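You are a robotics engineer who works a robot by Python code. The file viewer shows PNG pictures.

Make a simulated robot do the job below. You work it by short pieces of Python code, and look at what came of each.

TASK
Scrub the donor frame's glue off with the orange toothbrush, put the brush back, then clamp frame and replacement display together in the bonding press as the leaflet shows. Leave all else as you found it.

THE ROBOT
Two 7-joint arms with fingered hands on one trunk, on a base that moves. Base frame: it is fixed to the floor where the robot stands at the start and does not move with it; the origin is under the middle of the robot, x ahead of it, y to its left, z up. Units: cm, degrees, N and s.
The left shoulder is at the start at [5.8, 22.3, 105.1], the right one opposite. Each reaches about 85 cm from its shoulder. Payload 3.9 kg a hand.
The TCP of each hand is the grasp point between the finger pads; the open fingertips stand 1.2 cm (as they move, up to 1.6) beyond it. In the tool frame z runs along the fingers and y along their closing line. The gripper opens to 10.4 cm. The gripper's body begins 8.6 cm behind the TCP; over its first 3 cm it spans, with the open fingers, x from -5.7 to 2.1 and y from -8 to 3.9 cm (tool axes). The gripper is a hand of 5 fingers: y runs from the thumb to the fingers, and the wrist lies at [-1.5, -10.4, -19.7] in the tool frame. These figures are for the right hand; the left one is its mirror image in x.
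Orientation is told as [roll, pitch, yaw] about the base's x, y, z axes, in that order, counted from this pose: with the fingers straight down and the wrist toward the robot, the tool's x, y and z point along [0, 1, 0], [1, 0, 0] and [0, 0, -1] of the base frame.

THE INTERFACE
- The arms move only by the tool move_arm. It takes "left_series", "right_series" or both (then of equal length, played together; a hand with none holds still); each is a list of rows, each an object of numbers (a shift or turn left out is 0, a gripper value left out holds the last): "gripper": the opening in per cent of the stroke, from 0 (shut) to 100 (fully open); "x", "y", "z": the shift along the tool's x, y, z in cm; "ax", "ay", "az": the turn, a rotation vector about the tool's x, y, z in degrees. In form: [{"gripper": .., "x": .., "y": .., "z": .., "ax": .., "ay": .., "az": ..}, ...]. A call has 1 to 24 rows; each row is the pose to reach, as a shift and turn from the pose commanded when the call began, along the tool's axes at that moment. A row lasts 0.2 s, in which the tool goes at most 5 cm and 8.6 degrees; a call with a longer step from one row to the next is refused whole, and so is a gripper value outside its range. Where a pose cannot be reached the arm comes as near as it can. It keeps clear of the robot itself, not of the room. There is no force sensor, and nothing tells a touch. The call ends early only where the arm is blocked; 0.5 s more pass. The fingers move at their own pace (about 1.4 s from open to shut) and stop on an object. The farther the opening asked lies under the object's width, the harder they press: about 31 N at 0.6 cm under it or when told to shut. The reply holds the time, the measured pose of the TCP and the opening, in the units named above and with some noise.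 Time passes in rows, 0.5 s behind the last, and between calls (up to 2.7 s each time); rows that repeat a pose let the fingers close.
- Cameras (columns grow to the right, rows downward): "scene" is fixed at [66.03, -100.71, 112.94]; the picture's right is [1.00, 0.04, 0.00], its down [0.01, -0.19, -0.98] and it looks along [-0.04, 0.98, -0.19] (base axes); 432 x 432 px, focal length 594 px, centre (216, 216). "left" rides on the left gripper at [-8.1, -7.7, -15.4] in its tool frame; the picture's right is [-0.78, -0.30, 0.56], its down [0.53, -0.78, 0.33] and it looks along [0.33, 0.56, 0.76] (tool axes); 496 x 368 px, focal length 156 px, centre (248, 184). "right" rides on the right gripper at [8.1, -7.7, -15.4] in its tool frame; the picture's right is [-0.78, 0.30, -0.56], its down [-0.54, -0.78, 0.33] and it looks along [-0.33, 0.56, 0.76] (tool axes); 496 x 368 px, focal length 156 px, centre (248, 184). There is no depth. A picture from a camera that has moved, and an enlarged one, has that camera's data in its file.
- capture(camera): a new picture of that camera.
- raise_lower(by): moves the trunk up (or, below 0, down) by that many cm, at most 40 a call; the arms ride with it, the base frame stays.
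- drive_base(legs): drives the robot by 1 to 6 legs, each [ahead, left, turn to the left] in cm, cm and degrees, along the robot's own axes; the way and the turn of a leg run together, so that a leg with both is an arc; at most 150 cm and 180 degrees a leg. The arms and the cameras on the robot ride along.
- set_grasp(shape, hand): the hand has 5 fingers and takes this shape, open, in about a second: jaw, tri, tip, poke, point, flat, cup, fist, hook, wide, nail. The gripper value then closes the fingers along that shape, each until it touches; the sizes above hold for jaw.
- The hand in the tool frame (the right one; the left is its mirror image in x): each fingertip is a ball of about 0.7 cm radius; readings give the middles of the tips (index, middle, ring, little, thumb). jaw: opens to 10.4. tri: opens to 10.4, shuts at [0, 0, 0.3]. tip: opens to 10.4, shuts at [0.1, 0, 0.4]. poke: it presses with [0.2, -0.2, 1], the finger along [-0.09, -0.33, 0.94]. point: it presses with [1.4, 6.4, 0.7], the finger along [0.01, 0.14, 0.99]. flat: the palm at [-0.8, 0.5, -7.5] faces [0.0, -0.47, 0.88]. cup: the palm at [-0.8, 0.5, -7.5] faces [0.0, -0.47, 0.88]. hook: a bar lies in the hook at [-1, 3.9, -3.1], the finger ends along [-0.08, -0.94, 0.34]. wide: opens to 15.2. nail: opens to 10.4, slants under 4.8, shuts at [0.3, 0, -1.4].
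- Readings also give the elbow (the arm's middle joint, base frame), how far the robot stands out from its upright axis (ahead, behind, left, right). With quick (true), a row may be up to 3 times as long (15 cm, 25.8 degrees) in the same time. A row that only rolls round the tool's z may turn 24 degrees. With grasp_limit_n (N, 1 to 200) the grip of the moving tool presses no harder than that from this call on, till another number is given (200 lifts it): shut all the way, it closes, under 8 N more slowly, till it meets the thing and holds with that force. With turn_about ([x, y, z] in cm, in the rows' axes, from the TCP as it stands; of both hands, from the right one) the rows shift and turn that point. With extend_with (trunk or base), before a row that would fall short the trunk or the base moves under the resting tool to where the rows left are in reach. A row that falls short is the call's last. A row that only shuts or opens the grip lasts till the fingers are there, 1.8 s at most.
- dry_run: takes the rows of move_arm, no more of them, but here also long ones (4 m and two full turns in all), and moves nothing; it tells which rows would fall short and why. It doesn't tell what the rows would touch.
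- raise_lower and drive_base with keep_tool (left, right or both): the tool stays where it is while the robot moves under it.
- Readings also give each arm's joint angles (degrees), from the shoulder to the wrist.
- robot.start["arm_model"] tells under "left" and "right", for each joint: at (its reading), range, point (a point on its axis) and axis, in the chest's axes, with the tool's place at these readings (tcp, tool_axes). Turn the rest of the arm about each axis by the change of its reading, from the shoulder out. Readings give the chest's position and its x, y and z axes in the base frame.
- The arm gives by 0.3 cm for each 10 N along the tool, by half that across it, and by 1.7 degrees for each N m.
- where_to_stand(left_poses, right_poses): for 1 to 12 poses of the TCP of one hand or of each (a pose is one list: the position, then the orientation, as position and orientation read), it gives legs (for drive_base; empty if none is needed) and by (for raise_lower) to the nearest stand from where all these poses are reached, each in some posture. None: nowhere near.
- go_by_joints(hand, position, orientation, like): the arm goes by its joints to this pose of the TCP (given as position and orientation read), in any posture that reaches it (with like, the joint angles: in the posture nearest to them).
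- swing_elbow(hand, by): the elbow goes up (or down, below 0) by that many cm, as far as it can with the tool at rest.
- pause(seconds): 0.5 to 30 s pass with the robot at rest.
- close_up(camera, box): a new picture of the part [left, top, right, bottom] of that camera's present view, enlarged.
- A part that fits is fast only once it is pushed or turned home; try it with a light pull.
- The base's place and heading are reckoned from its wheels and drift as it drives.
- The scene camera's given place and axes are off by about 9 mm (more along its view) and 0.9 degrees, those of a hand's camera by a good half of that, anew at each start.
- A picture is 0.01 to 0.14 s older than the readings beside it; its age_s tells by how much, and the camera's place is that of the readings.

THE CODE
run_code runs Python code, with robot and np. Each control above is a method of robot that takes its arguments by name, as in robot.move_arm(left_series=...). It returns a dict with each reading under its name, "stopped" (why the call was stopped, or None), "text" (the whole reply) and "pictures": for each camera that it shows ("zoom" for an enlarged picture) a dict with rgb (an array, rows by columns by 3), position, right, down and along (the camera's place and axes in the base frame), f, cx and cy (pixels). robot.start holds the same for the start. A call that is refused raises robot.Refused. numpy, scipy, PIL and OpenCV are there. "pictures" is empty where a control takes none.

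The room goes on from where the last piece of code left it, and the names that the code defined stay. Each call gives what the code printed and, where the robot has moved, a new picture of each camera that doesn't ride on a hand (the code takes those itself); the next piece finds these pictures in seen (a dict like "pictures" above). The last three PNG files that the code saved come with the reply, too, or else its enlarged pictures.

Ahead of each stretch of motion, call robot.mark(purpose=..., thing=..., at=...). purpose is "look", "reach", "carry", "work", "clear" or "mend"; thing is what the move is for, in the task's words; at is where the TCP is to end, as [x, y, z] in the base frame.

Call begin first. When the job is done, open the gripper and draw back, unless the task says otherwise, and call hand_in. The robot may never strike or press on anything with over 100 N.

Request:
begin()

```text
The code runs in /workdir/runs/start0.
time_s: 0.0
left_position: [53.78, 30.36, 95.92]
left_orientation: [0.0, 0.1, 0.0]
left_width: 10.36
left_shape: jaw
left_fingertips: [[-0.66, 5.8, 0.27], [1.17, 5.95, 0.44], [2.77, 6.02, -0.02], [4.31, 5.69, -1.88], [-0.07, -5.9, 0.17]]
left_joint angles: [67.9, 46.0, -23.1, 108.5, 52.1, -105.8, 30.4]
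left_elbow: [26.38, 45.38, 94.39]
right_position: [40.88, -15.31, 105.16]
right_orientation: [0.2, 0.1, -0.1]
right_width: 10.34
right_shape: jaw
right_fingertips: [[0.63, 5.78, 0.23], [-1.09, 5.93, 0.4], [-2.74, 5.91, -0.07], [-4.37, 5.78, -1.89], [-0.02, -5.98, 0.2]]
right_joint angles: [121.9, 47.5, -70.7, 126.5, 86.9, -102.5, 77.1]
right_elbow: [27.47, -45.37, 114.3]
trunk travel left (down, up): [-17.5, 21.6]
robot x, y, heading: [0.08, -0.29, -0.1]
stands out: [61.5, 42.4, 53.4, 52.3]
chest position: [1.96, 0.04, 105.62]
chest axes: [[0.9857, -0.0001, -0.1683], [0.0, 1.0, -0.0004], [0.1683, 0.0004, 0.9857]]
at 0 s; pictures: scene
```

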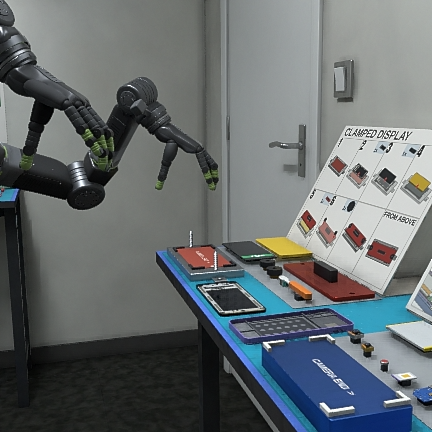

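```python
from PIL import Image
import json
def save(p,name,scale=1):
    im=Image.fromarray(p['rgb'])
    if scale!=1: im=im.resize((int(im.width*scale),int(im.height*scale)),Image.LANCZOS)
    im.save(name)
print(robot.start.keys())
print(robot.start['text'])
r=robot.close_up(camera='scene',box=[280,115,432,300]); save(r['pictures']['zoom'],'a.png'); print(r['pictures']['zoom']['rgb'].shape, r['text'])
r=robot.capture(camera='left'); save(r['pictures']['left'],'b.png',2); L0=r['pictures']['left']
r=robot.capture(camera='right'); save(r['pictures']['right'],'c.png',2); R0=r['pictures']['right']
print({k:v for k,v in L0.items() if k!='rgb'})
print(robot.start['arm_model'])
```

```text
dict_keys(['stopped', 'text', 'time_s', 'left_position', 'left_orientation', 'left_width', 'left_shape', 'left_fingertips', 'left_joint angles', 'left_elbow', 'right_position', 'right_orientation', 'right_width', 'right_shape', 'right_fingertips', 'right_joint angles', 'right_elbow', 'trunk travel left (down, up)', 'robot x, y, heading', 'stands out', 'chest position', 'chest axes', 'pictures', 'arm_model'])
time_s: 0.0
left_position: [53.78, 30.36, 95.92]
left_orientation: [0.0, 0.1, 0.0]
left_width: 10.36
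left_shape: jaw
left_fingertips: [[-0.66, 5.8, 0.27], [1.17, 5.95, 0.44], [2.77, 6.02, -0.02], [4.31, 5.69, -1.88], [-0.07, -5.9, 0.17]]
left_joint angles: [67.9, 46.0, -23.1, 108.5, 52.1, -105.8, 30.4]
left_elbow: [26.38, 45.38, 94.39]
right_position: [40.88, -15.31, 105.16]
right_orientation: [0.2, 0.1, -0.1]
right_width: 10.34
right_shape: jaw
right_fingertips: [[0.63, 5.78, 0.23], [-1.09, 5.93, 0.4], [-2.74, 5.91, -0.07], [-4.37, 5.78, -1.89], [-0.02, -5.98, 0.2]]
right_joint angles: [121.9, 47.5, -70.7, 126.5, 86.9, -102.5, 77.1]
right_elbow: [27.47, -45.37, 114.3]
trunk travel left (down, up): [-17.5, 21.6]
robot x, y, heading: [0.08, -0.29, -0.1]
stands out: [61.5, 42.4, 53.4, 52.3]
chest position: [1.96, 0.04, 105.62]
chest axes: [[0.9857, -0.0001, -0.1683], [0.0, 1.0, -0.0004], [0.1683, 0.0004, 0.9857]]
(432, 432, 3) 2.33 times; it has an f, cx and cy of its own
{'position': array([ 46.09,  22.36, 111.34]), 'right': array([-0.2968, -0.7757, -0.5569]), 'down': array([-0.7751,  0.5364, -0.334 ]), 'along': array([ 0.5578,  0.3324, -0.7604]), 'f': 155.6, 'cx': 248.0, 'cy': 184.0, 'age_s': 0.04}
{'left': {'at': [67.87, 46.02, -23.07, 108.5, 52.08, -105.8, 30.36], 'range': [[-66.0, 170.0], [-23.0, 147.0], [-147.0, 147.0], [2.0, 144.0], [-164.0, 164.0], [-115.0, 115.0], [-172.0, 172.0]], 'point': [[3.81, 15.31, 0.05], [3.81, 22.26, 0.05], [10.13, 29.34, -2.51], [26.11, 45.3, -6.98], [31.3, 41.78, 0.65], [38.93, 31.77, 16.92], [42.93, 31.78, 13.15]], 'axis': [[0.0001, -1.0, -0.0004], [0.3751, -0.0003, 0.927], [-0.6436, -0.7198, 0.2602], [0.4668, -0.6386, -0.6118], [-0.3709, 0.4866, -0.791], [-0.3464, -0.8627, -0.3684], [-0.7281, -0.0003, 0.6855]], 'slides': [False, False, False, False, False, False, False], 'tcp': [52.55, 30.28, -0.76], 'tool_axes': [[0.0, 1.0, 0.0004],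 [0.9856, 0.0, 0.1689], [0.1689, 0.0004, -0.9856]]}, 'right': {'at': [121.9, 47.51, -70.68, 126.51, 86.92, -102.52, 77.1], 'range': [[-66.0, 170.0], [-23.0, 147.0], [-147.0, 147.0], [2.0, 144.0], [-164.0, 164.0], [-115.0, 115.0], [-172.0, 172.0]], 'point': [[3.81, -15.4, 0.03], [3.81, -22.35, 0.03], [9.44, -29.6, 3.55], [23.41, -45.23, 13.05], [24.75, -36.46, 17.39], [24.6, -16.9, 23.75], [28.6, -16.9, 19.97]], 'axis': [[0.0001, -1.0, -0.0004], [0.5299, 0.0004, -0.8481], [0.5729, -0.7375, 0.3576], [-0.7069, -0.2238, 0.671], [-0.0075, 0.951, 0.3093], [0.6683, -0.2253, 0.709], [0.7278, 0.0008, -0.6858]], 'slides': [False, False, False, False, False, False, False], 'tcp': [38.22, -15.38, 6.07], 'tool_axes': [[0.0009, 1.0, 0.0021], [0.9857, -0.0012, 0.1685], [0.1685, 0.002, -0.9857]]}}
at 0 s; pictures: a.png, b.png, c.png
```

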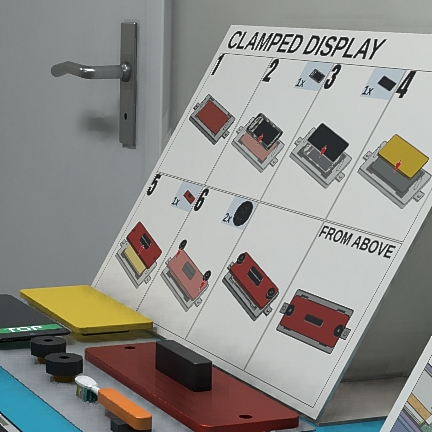

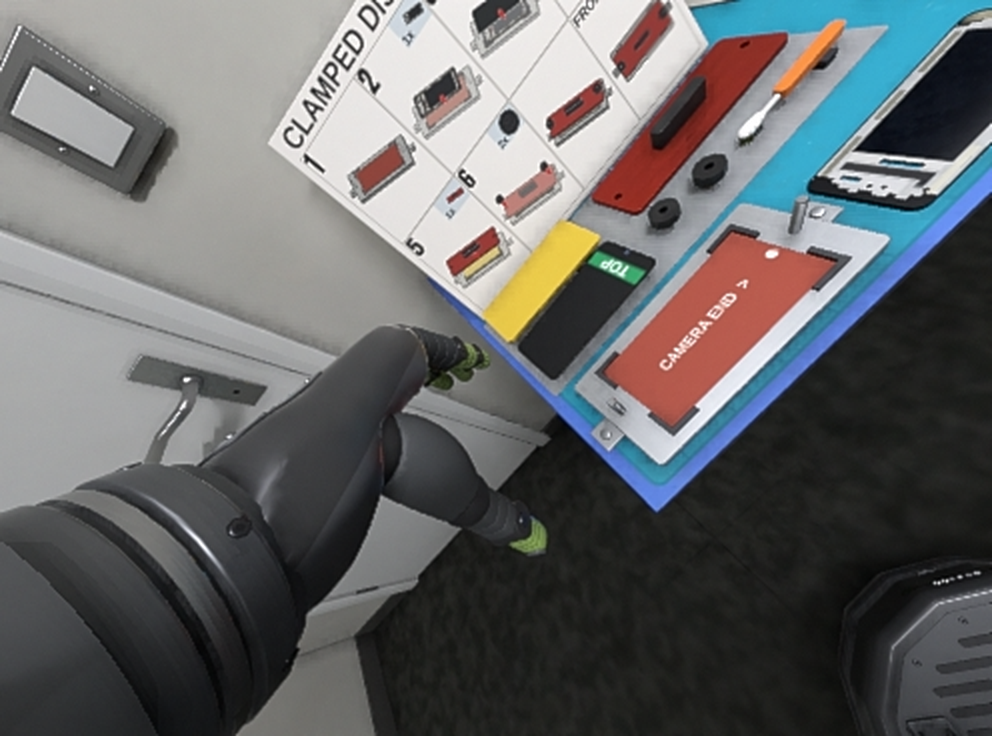

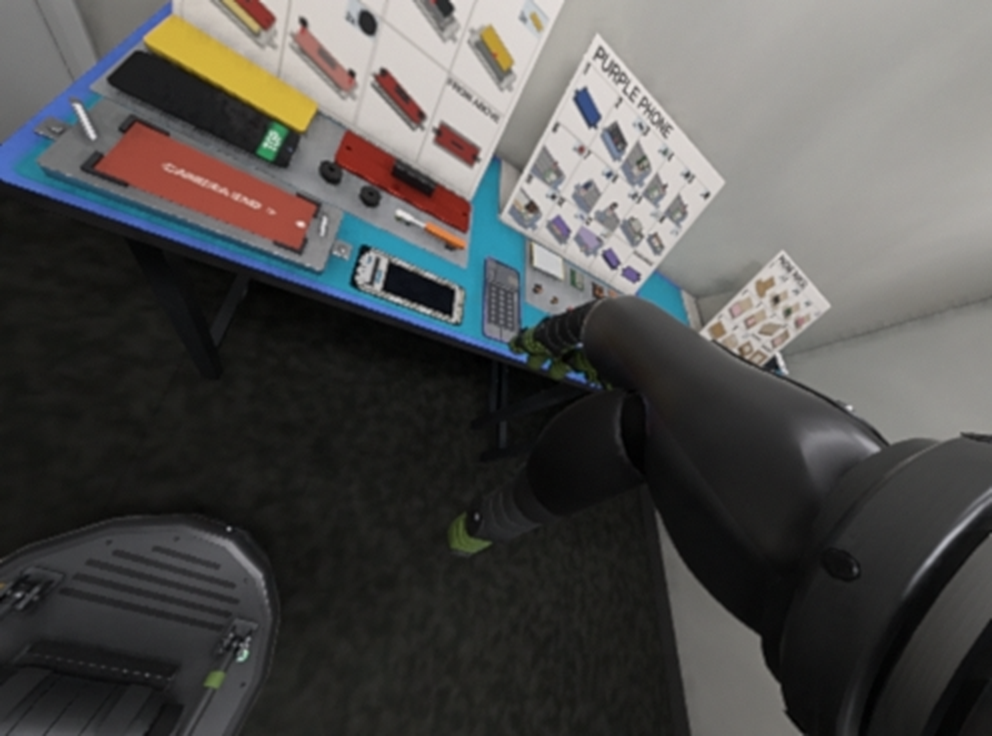

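```python
def cu(cam,box,name=None,scale=1):
    r=robot.close_up(camera=cam,box=[float(b) for b in box]); p=r['pictures']['zoom']
    if name: save(p,name,scale)
    return p
a=cu('scene',[318,138,386,206],'a.png',2)
b=cu('scene',[368,138,432,202],'b.png',2)
c=cu('scene',[295,186,367,258],'c.png',2)
print(a['rgb'].shape)
```

```text
(432, 432, 3)
at 0 s; pictures: a.png, b.png, c.png
```

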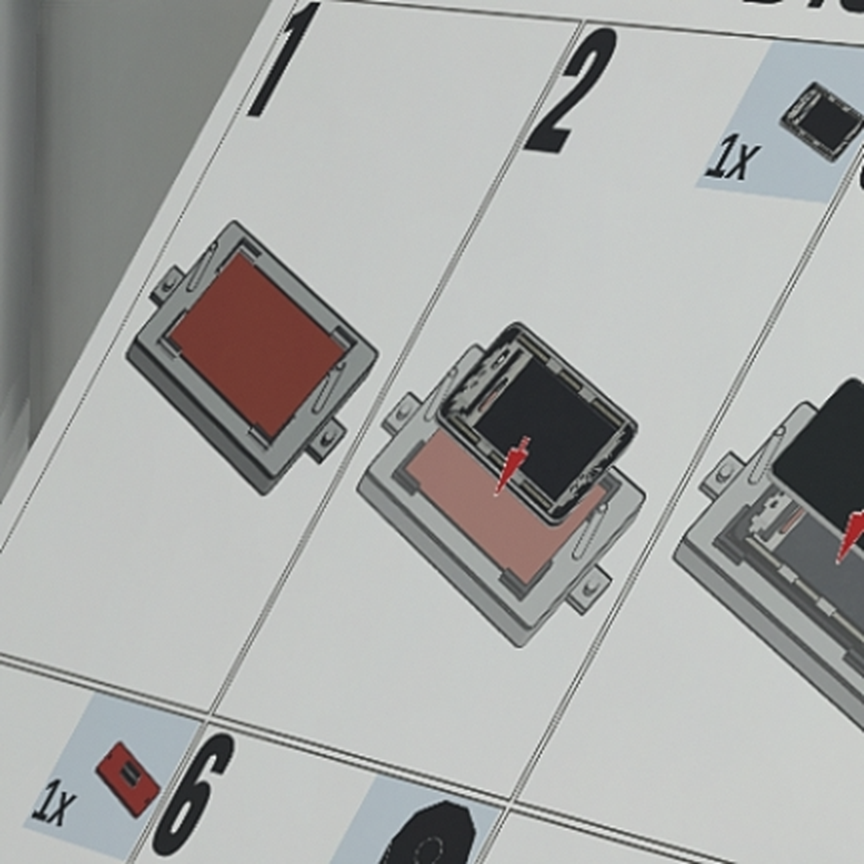

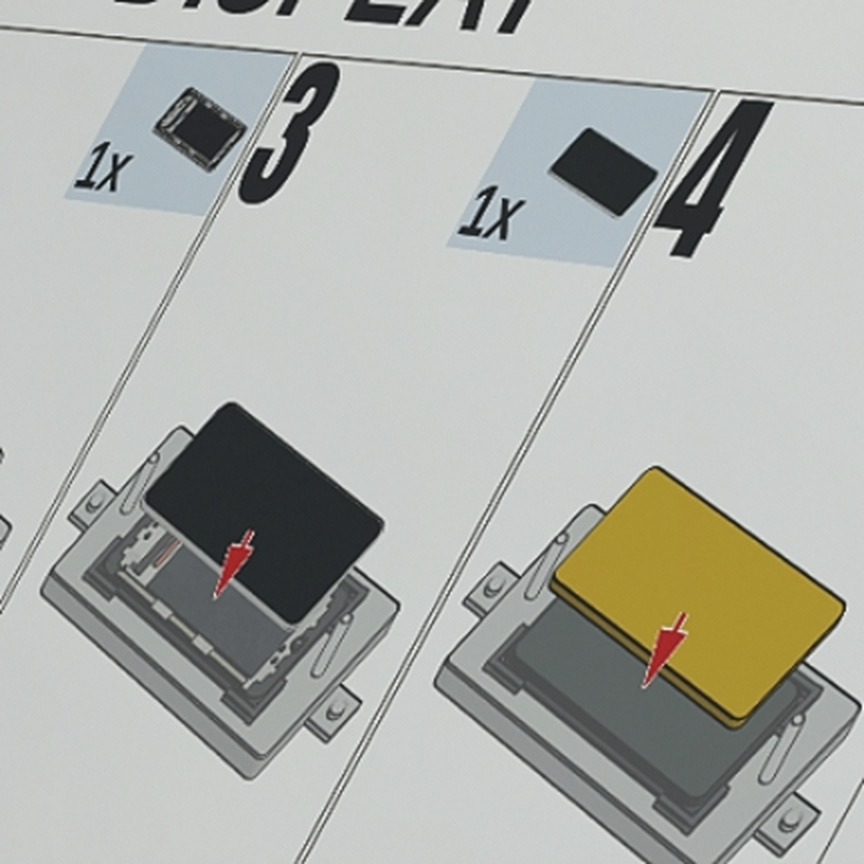

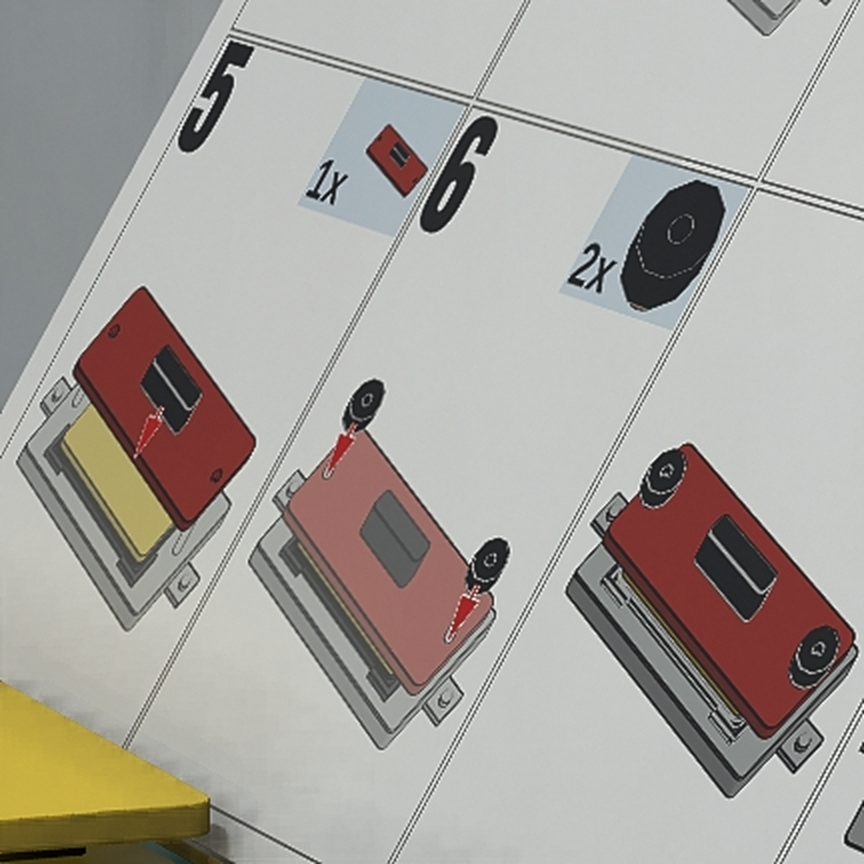

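```python
a=cu('scene',[165,215,255,305],'a.png',2)
b=cu('scene',[190,255,275,340],'b.png',2)
c=cu('scene',[250,235,330,315],'c.png',2)
```

```text
at 0 s; pictures: a.png, b.png, c.png
```

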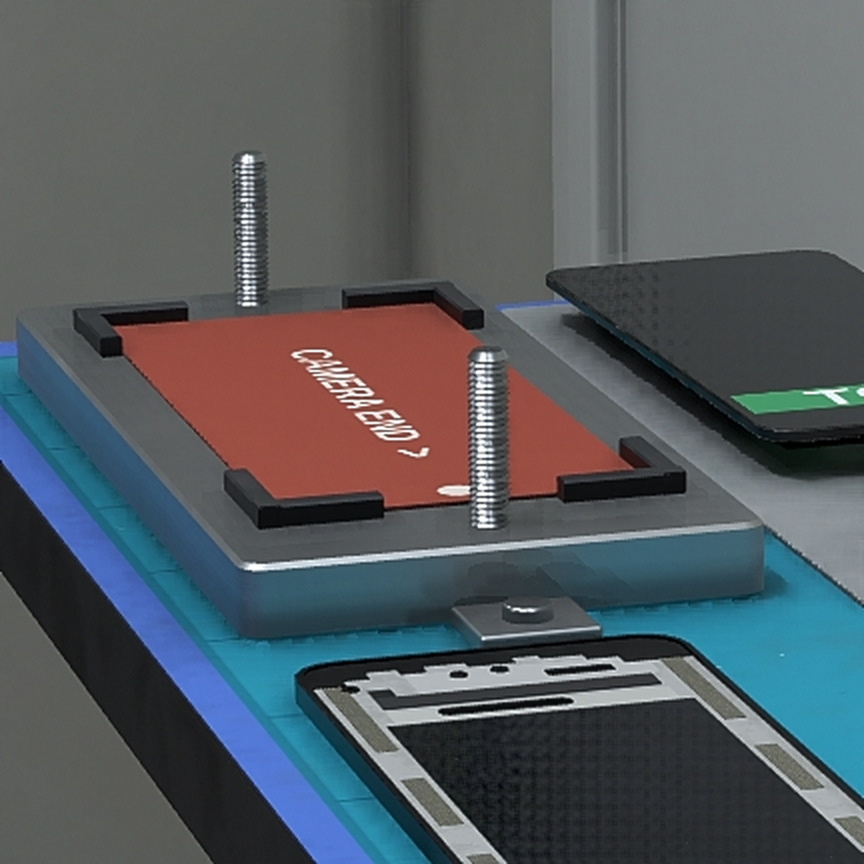

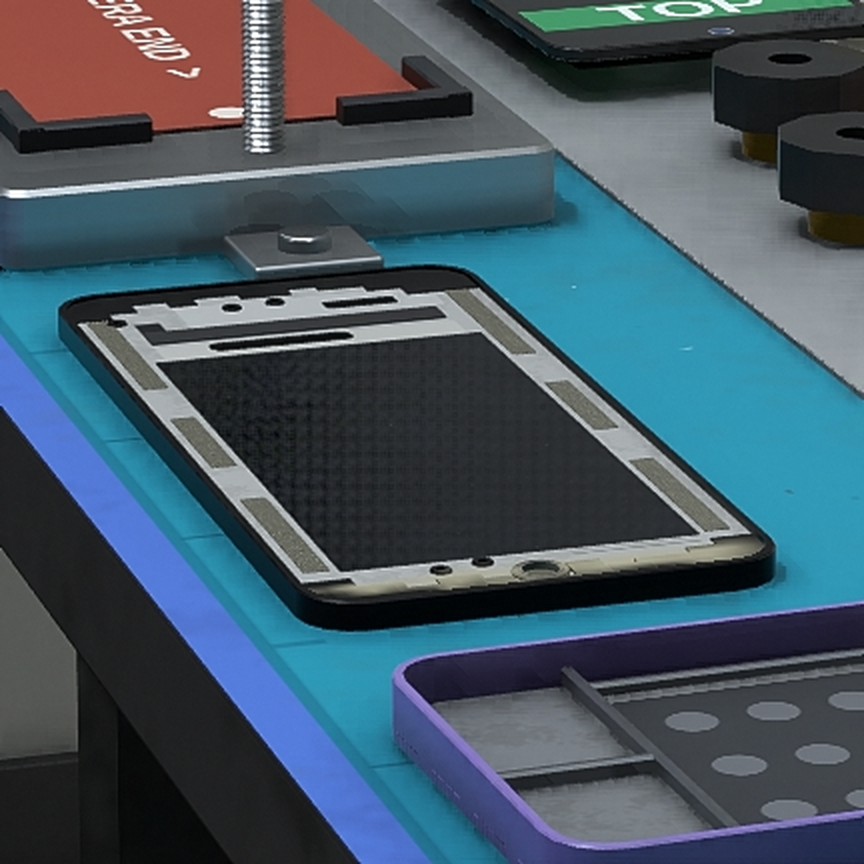

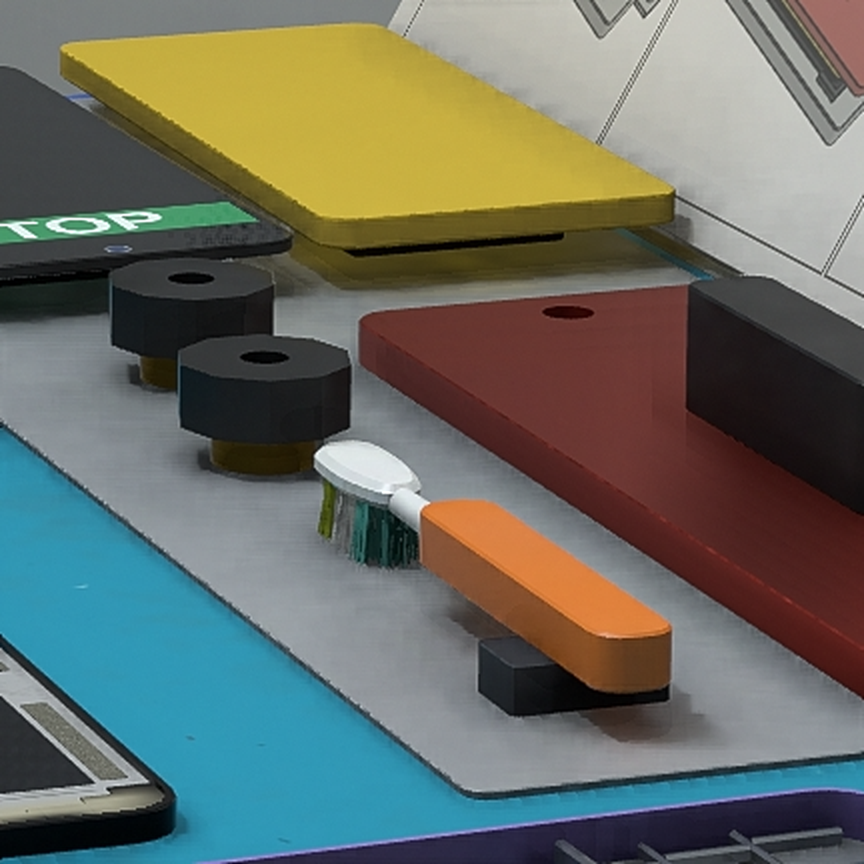

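```python
a=cu('left',[396,0,496,110],'a.png',2)
b=cu('left',[290,0,450,125],'b.png',2)
c=cu('left',[280,90,450,240],'c.png',2)
print(a['rgb'].shape,b['rgb'].shape)
```

```text
(368, 496, 3) (368, 496, 3)
at 0 s; pictures: a.png, b.png, c.png
```

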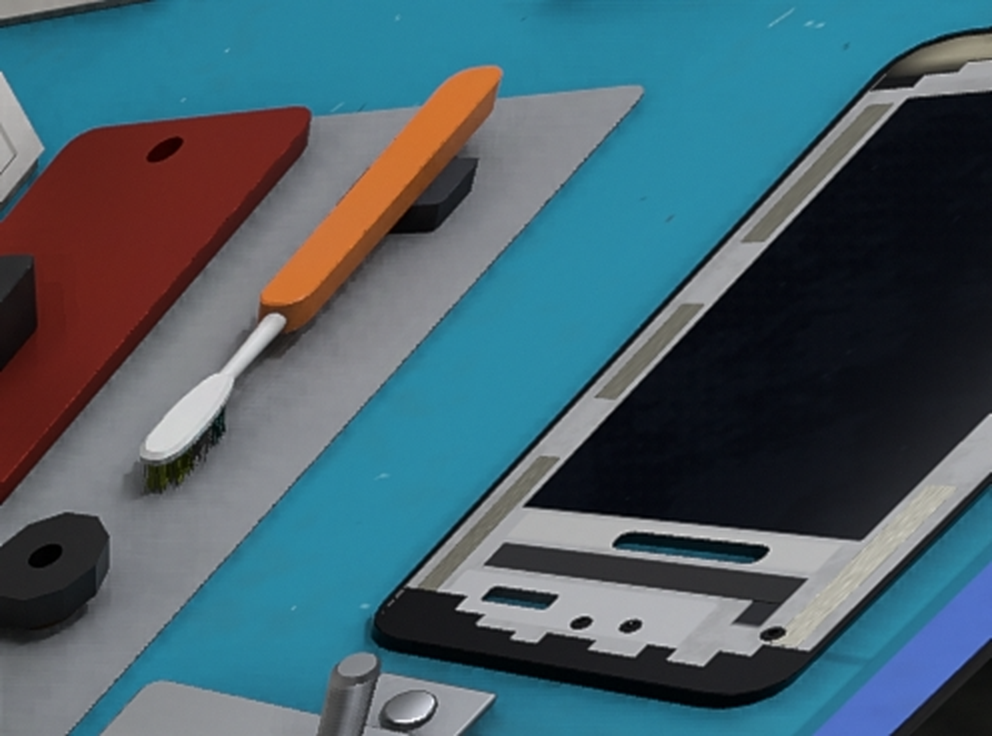

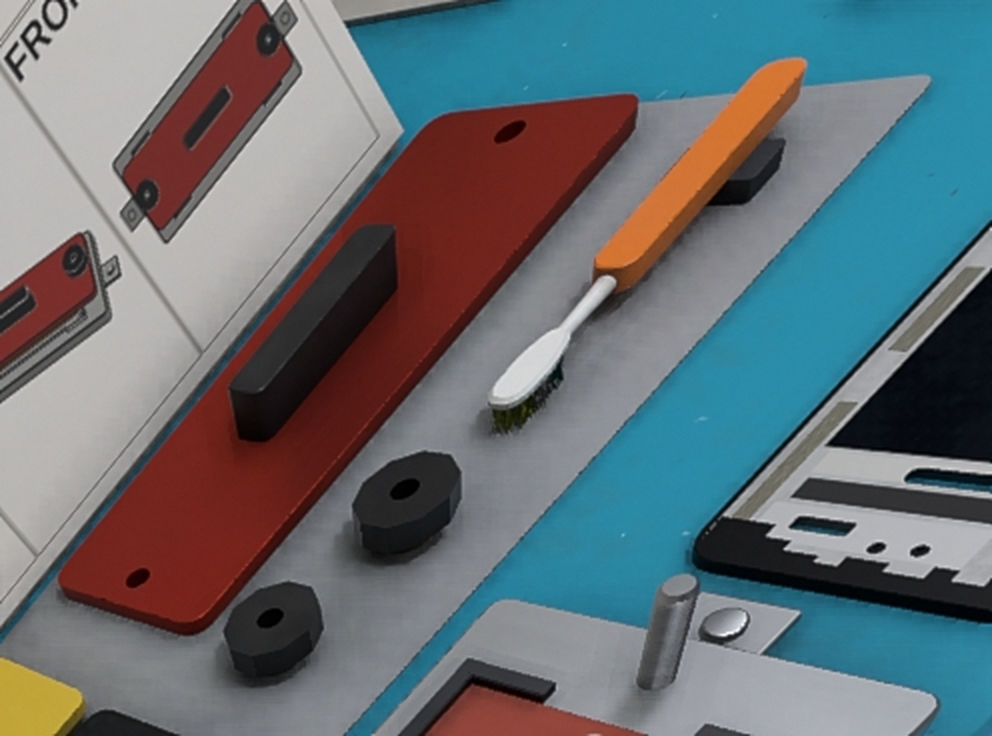

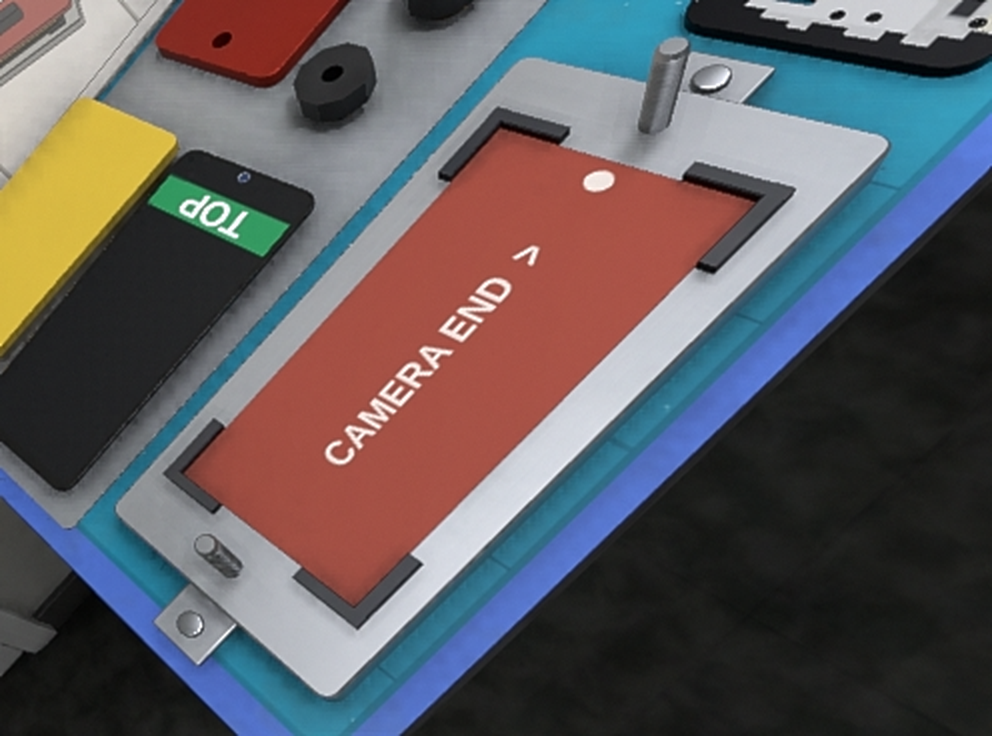

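```python
a=cu('scene',[212,285,272,325],'a.png',2)
b=cu('right',[168,112,243,168],'b.png',2)
c=cu('scene',[192,268,252,308],'c.png',2)
```

```text
at 0 s; pictures: a.png, b.png, c.png
```

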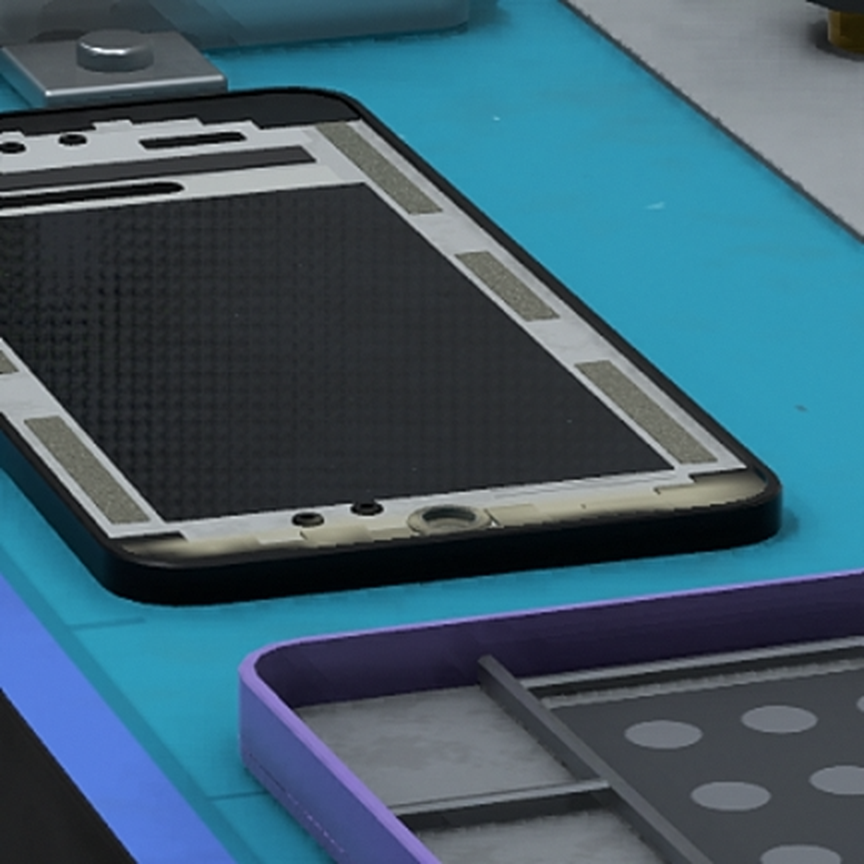

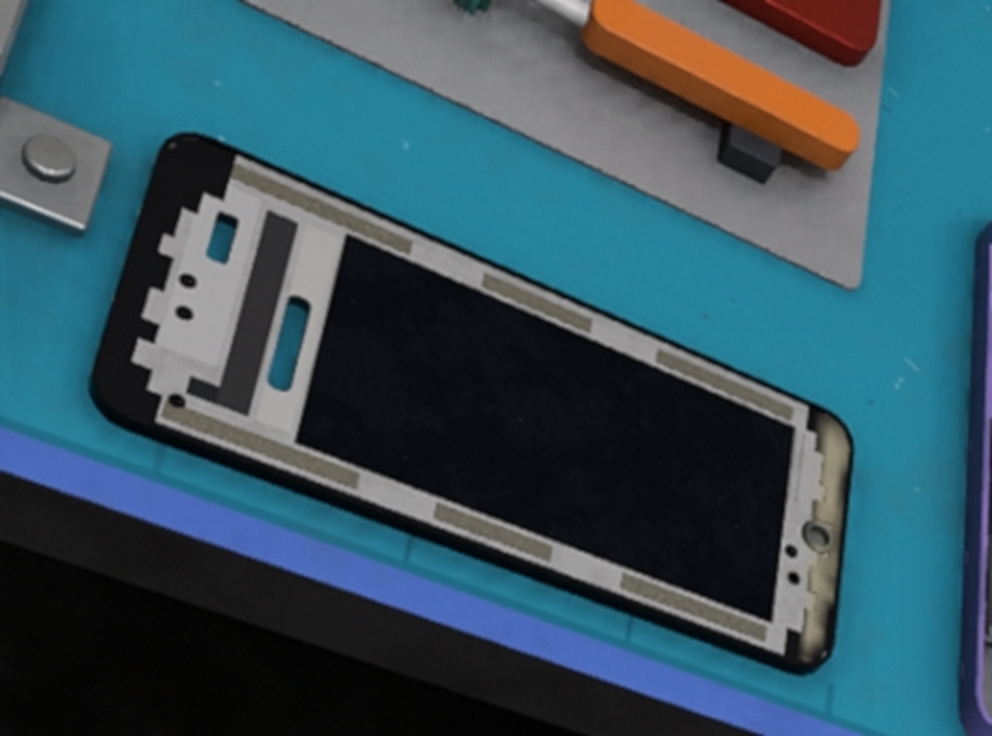

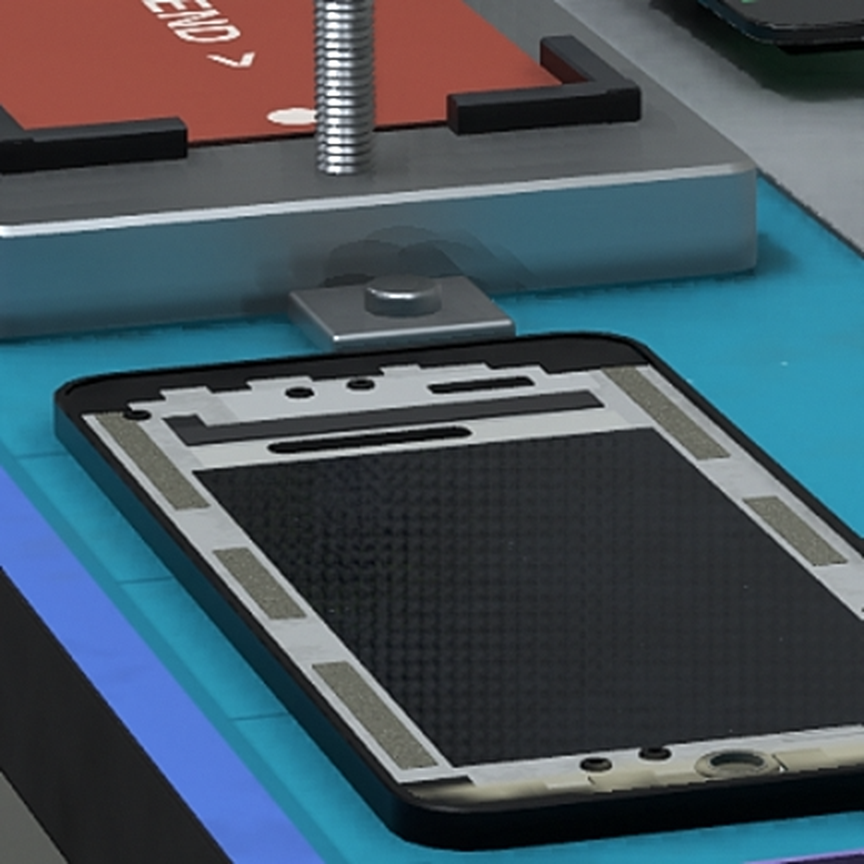

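```python
import time, cv2, pickle
from scipy.spatial.transform import Rotation as Rot
t0=time.time()
p=cu('left',[0,0,124,92]); print({k:v for k,v in p.items() if k!='rgb'}, time.time()-t0)
p=cu('left',[124,92,248,184]); print({k:v for k,v in p.items() if k!='rgb'}, time.time()-t0)
p=cu('scene',[144,216,216,288]); print({k:v for k,v in p.items() if k!='rgb'}, time.time()-t0)
print(robot.start['pictures']['scene']['right'],robot.start['pictures']['scene']['down'],robot.start['pictures']['scene']['along'])
```

```text
{'position': array([ 46.09,  22.36, 111.34]), 'right': array([-0.2968, -0.7757, -0.5569]), 'down': array([-0.7751,  0.5364, -0.334 ]), 'along': array([ 0.5578,  0.3324, -0.7604]), 'f': 622.4, 'cx': 992.0, 'cy': 736.0, 'age_s': 0.04} 0.9530034065246582
{'position': array([ 46.09,  22.36, 111.34]), 'right': array([-0.2968, -0.7757, -0.5569]), 'down': array([-0.7751,  0.5364, -0.334 ]), 'along': array([ 0.5578,  0.3324, -0.7604]), 'f': 622.4, 'cx': 496.0, 'cy': 368.0, 'age_s': 0.04} 1.6857445240020752
{'position': array([  66.03, -100.71,  112.94]), 'right': array([0.999 , 0.0437, 0.    ]), 'down': array([ 0.0081, -0.1863, -0.9825]), 'along': array([-0.0429,  0.9815, -0.1865]), 'f': 3560.7, 'cx': 432.0, 'cy': 0.0, 'age_s': 0.108} 2.3771708011627197
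[0.999  0.0437 0.    ] [ 0.0081 -0.1863 -0.9825] [-0.0429  0.9815 -0.1865]
at 0 s; pictures: 017_zoom.png, 018_zoom.png, 019_zoom.png
```

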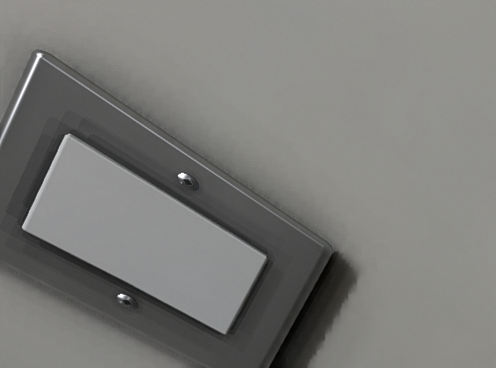

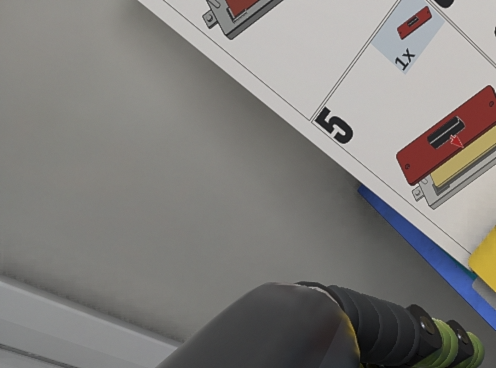

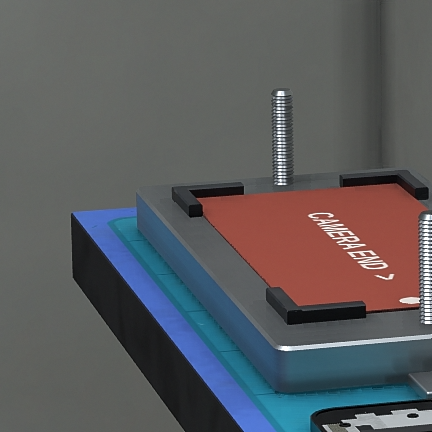

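```python
from PIL import ImageDraw
SZ={'scene':(432,432),'left':(496,368),'right':(496,368)}
def state():
    return robot.capture(camera='scene')
def mosaic(cam,box=None,k=4):
    W,H=SZ[cam]; tw,th=W/k,H/k
    if box is None: box=[0,0,W,H]
    nx=max(1,int(np.ceil((box[2]-box[0])/tw-1e-6))); ny=max(1,int(np.ceil((box[3]-box[1])/th-1e-6)))
    x0=max(0,min(box[0],W-nx*tw)); y0=max(0,min(box[1],H-ny*th))
    big=np.zeros((H*ny,W*nx,3),np.uint8); P=None
    for j in range(ny):
        for i in range(nx):
            p=cu(cam,[x0+i*tw,y0+j*th,x0+(i+1)*tw,y0+(j+1)*th])
            big[j*H:(j+1)*H,i*W:(i+1)*W]=p['rgb']
            if P is None: P=dict(p)
    P['rgb']=big; P['cam']=cam
    return P
def camR(p): 
    M=np.array([p['right'],p['down'],p['along']]).T
    u,s,vt=np.linalg.svd(M); return u@vt
def proj(p,X):
    X=np.asarray(X,float); c=(X-p['position'])@camR(p)
    return np.stack([p['cx']+p['f']*c[...,0]/c[...,2],p['cy']+p['f']*c[...,1]/c[...,2]],-1)
def ray(p,uv):
    d=camR(p)@np.array([(uv[0]-p['cx'])/p['f'],(uv[1]-p['cy'])/p['f'],1.]); return d/np.linalg.norm(d)
def onz(p,uv,z):
    d=ray(p,uv); return p['position']+d*(z-p['position'][2])/d[2]
def tri(obs):
    A=np.zeros((3,3));b=np.zeros(3)
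    for p,uv in obs:
        d=ray(p,uv);M=np.eye(3)-np.outer(d,d);A+=M;b+=M@p['position']
    X=np.linalg.solve(A,b)
    return X,[float(np.round(np.linalg.norm(np.cross(X-p['position'],ray(p,uv))),2)) for p,uv in obs]
def ortho(p,z,xr,yr,res=30,name=None,grid=1,marks=None):
    # up = +x, right = -y
    ys=yr[1]-(np.arange(int((yr[1]-yr[0])*res))+.5)/res; xs=xr[1]-(np.arange(int((xr[1]-xr[0])*res))+.5)/res
    Y,X=np.meshgrid(ys,xs); uv=proj(p,np.stack([X,Y,np.full_like(X,z)],-1))-.5
    im=cv2.remap(p['rgb'],uv[...,0].astype(np.float32),uv[...,1].astype(np.float32),cv2.INTER_CUBIC)
    if name:
        I=Image.fromarray(im); d=ImageDraw.Draw(I,'RGBA')
        if grid:
            for x in np.arange(np.ceil(xr[0]/grid)*grid,xr[1],grid):
                v=(xr[1]-x)*res; d.line([0,v,I.width,v],fill=(255,255,0,60)); d.text((2,v-10),'%g'%x,fill=(255,255,0,255))
            for y in np.arange(np.ceil(yr[0]/grid)*grid,yr[1],grid):
                u=(yr[1]-y)*res; d.line([u,0,u,I.height],fill=(255,255,0,60)); d.text((u+2,2),'%g'%y,fill=(255,255,0,255))
        for m in (marks or []):
            u=(yr[1]-m[1])*res; v=(xr[1]-m[0])*res; d.line([u-5,v,u+5,v],fill=(255,0,255,255)); d.line([u,v-5,u,v+5],fill=(255,0,255,255))
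        I.save(name)
    return im
def crop(p,box,name,s=1,marks=None,step=50,gain=1):
    box=[int(b) for b in box]
    I=Image.fromarray(np.clip(255*(p['rgb']/255.)**(1/gain),0,255).astype(np.uint8)).crop(box); I=I.resize((int(I.width*s),int(I.height*s)),Image.BICUBIC); d=ImageDraw.Draw(I,'RGBA')
    for u in range(int(np.ceil(box[0]/step))*step,box[2],step):
        d.line([(u-box[0])*s,0,(u-box[0])*s,8],fill=(255,255,0,255)); d.text(((u-box[0])*s+2,8),str(u),fill=(255,255,0,255))
    for v in range(int(np.ceil(box[1]/step))*step,box[3],step):
        d.line([0,(v-box[1])*s,8,(v-box[1])*s],fill=(255,255,0,255)); d.text((10,(v-box[1])*s),str(v),fill=(255,255,0,255))
    for m in (marks if marks is not None else []):
        u=(m[0]-box[0])*s; v=(m[1]-box[1])*s; d.line([u-5,v,u+5,v],fill=(255,0,255,255)); d.line([u,v-5,u,v+5],fill=(255,0,255,255))
    I.save(name)
S0=mosaic('scene',[150,215,380,350],6)
Lm0=mosaic('left',[210,0,496,290],6)
Rm0=mosaic('right',[0,0,300,300],6)
print(S0['rgb'].shape,Lm0['rgb'].shape,Rm0['rgb'].shape)
for P in (S0,Lm0,Rm0): print(P['cx'],P['cy'],P['f'],P['position'])
save(S0,'a.png',.7); save(Lm0,'b.png',.5); save(Rm0,'c.png',.5)
```

```text
(864, 1728, 3) (1840, 1984, 3) (1840, 1984, 3)
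432.0 6.0 3560.7 [  66.03 -100.71  112.94]
496.0 1103.6 933.3 [ 46.09  22.36 111.34]
1487.4 1103.6 933.3 [ 33.1   -7.2  120.46]
at 0 s; pictures: a.png, b.png, c.png
```

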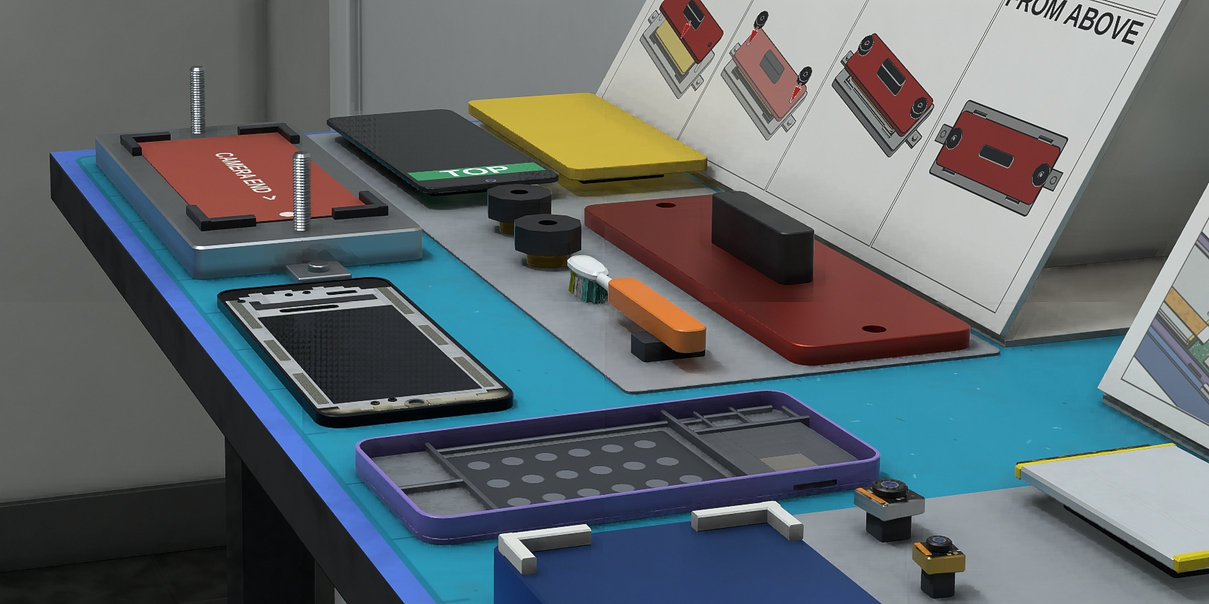

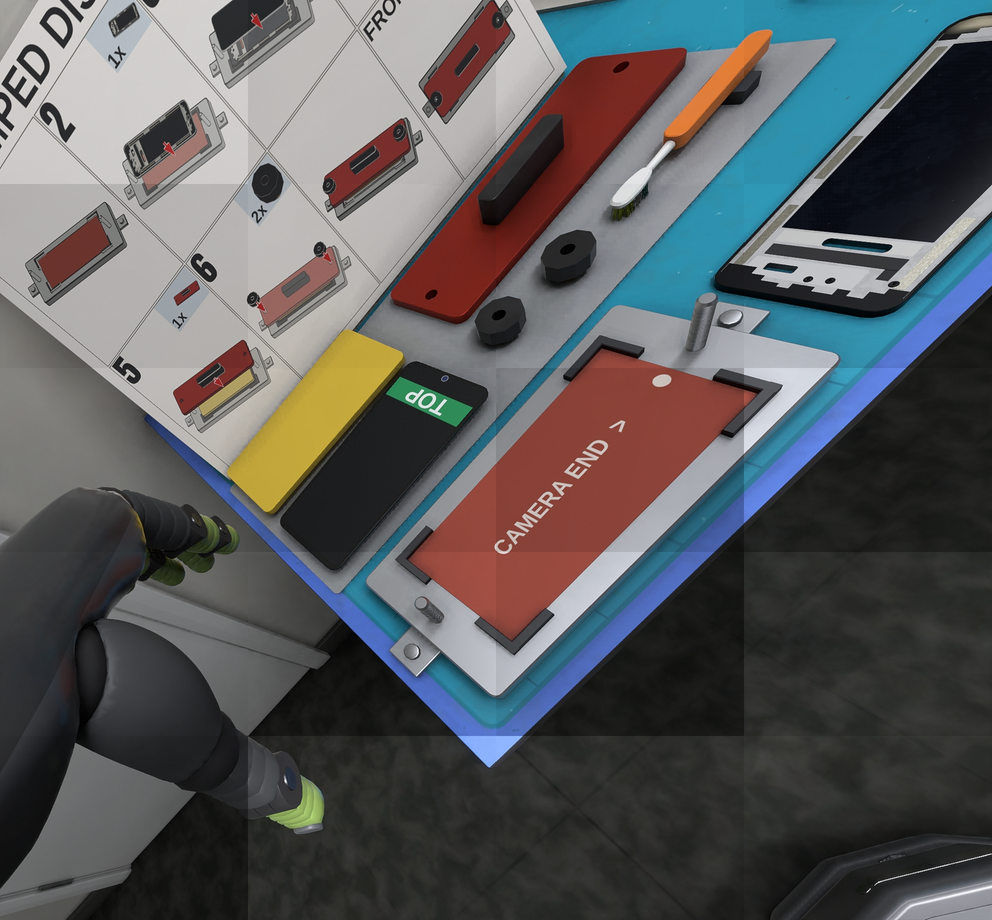

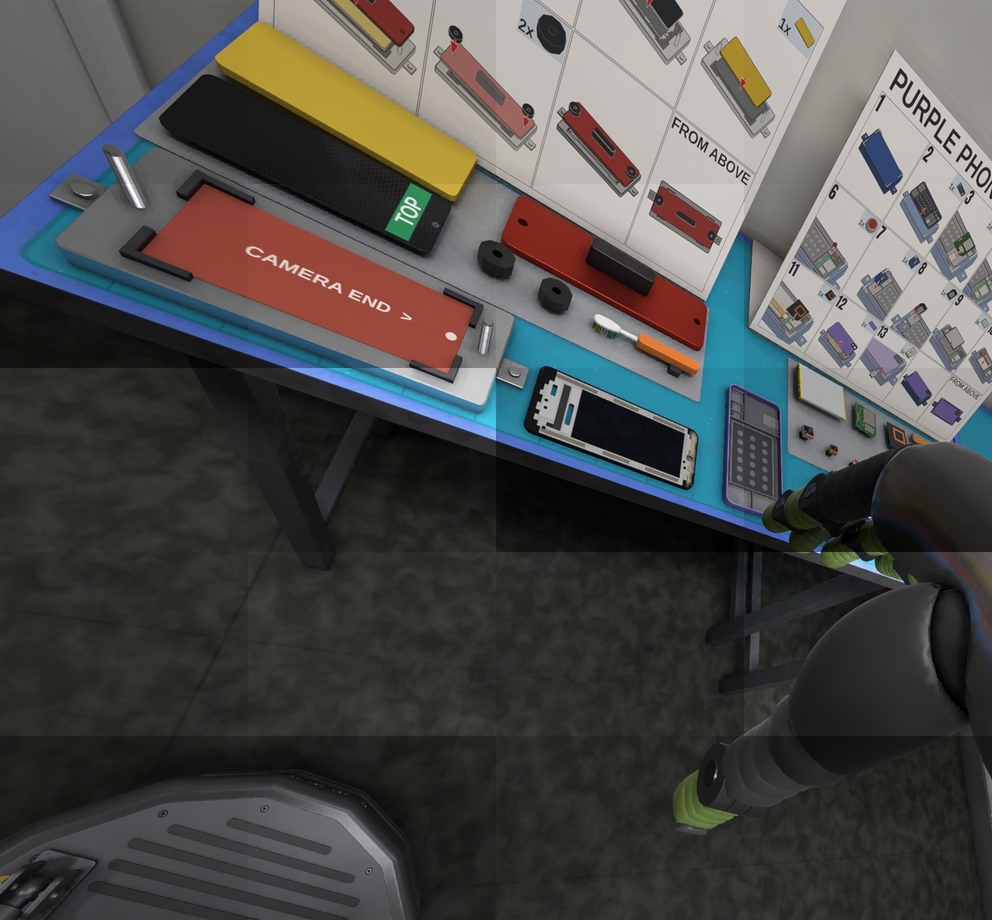

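```python
crop(S0,[50,50,900,650],'a.png',1.3,gain=1.3)
crop(Lm0,[750,50,1850,900],'b.png',1,gain=1.3)
crop(Rm0,[800,350,1500,1000],'c.png',1.5,gain=1.3)
```

```text
at 0 s; pictures: a.png, b.png, c.png
```

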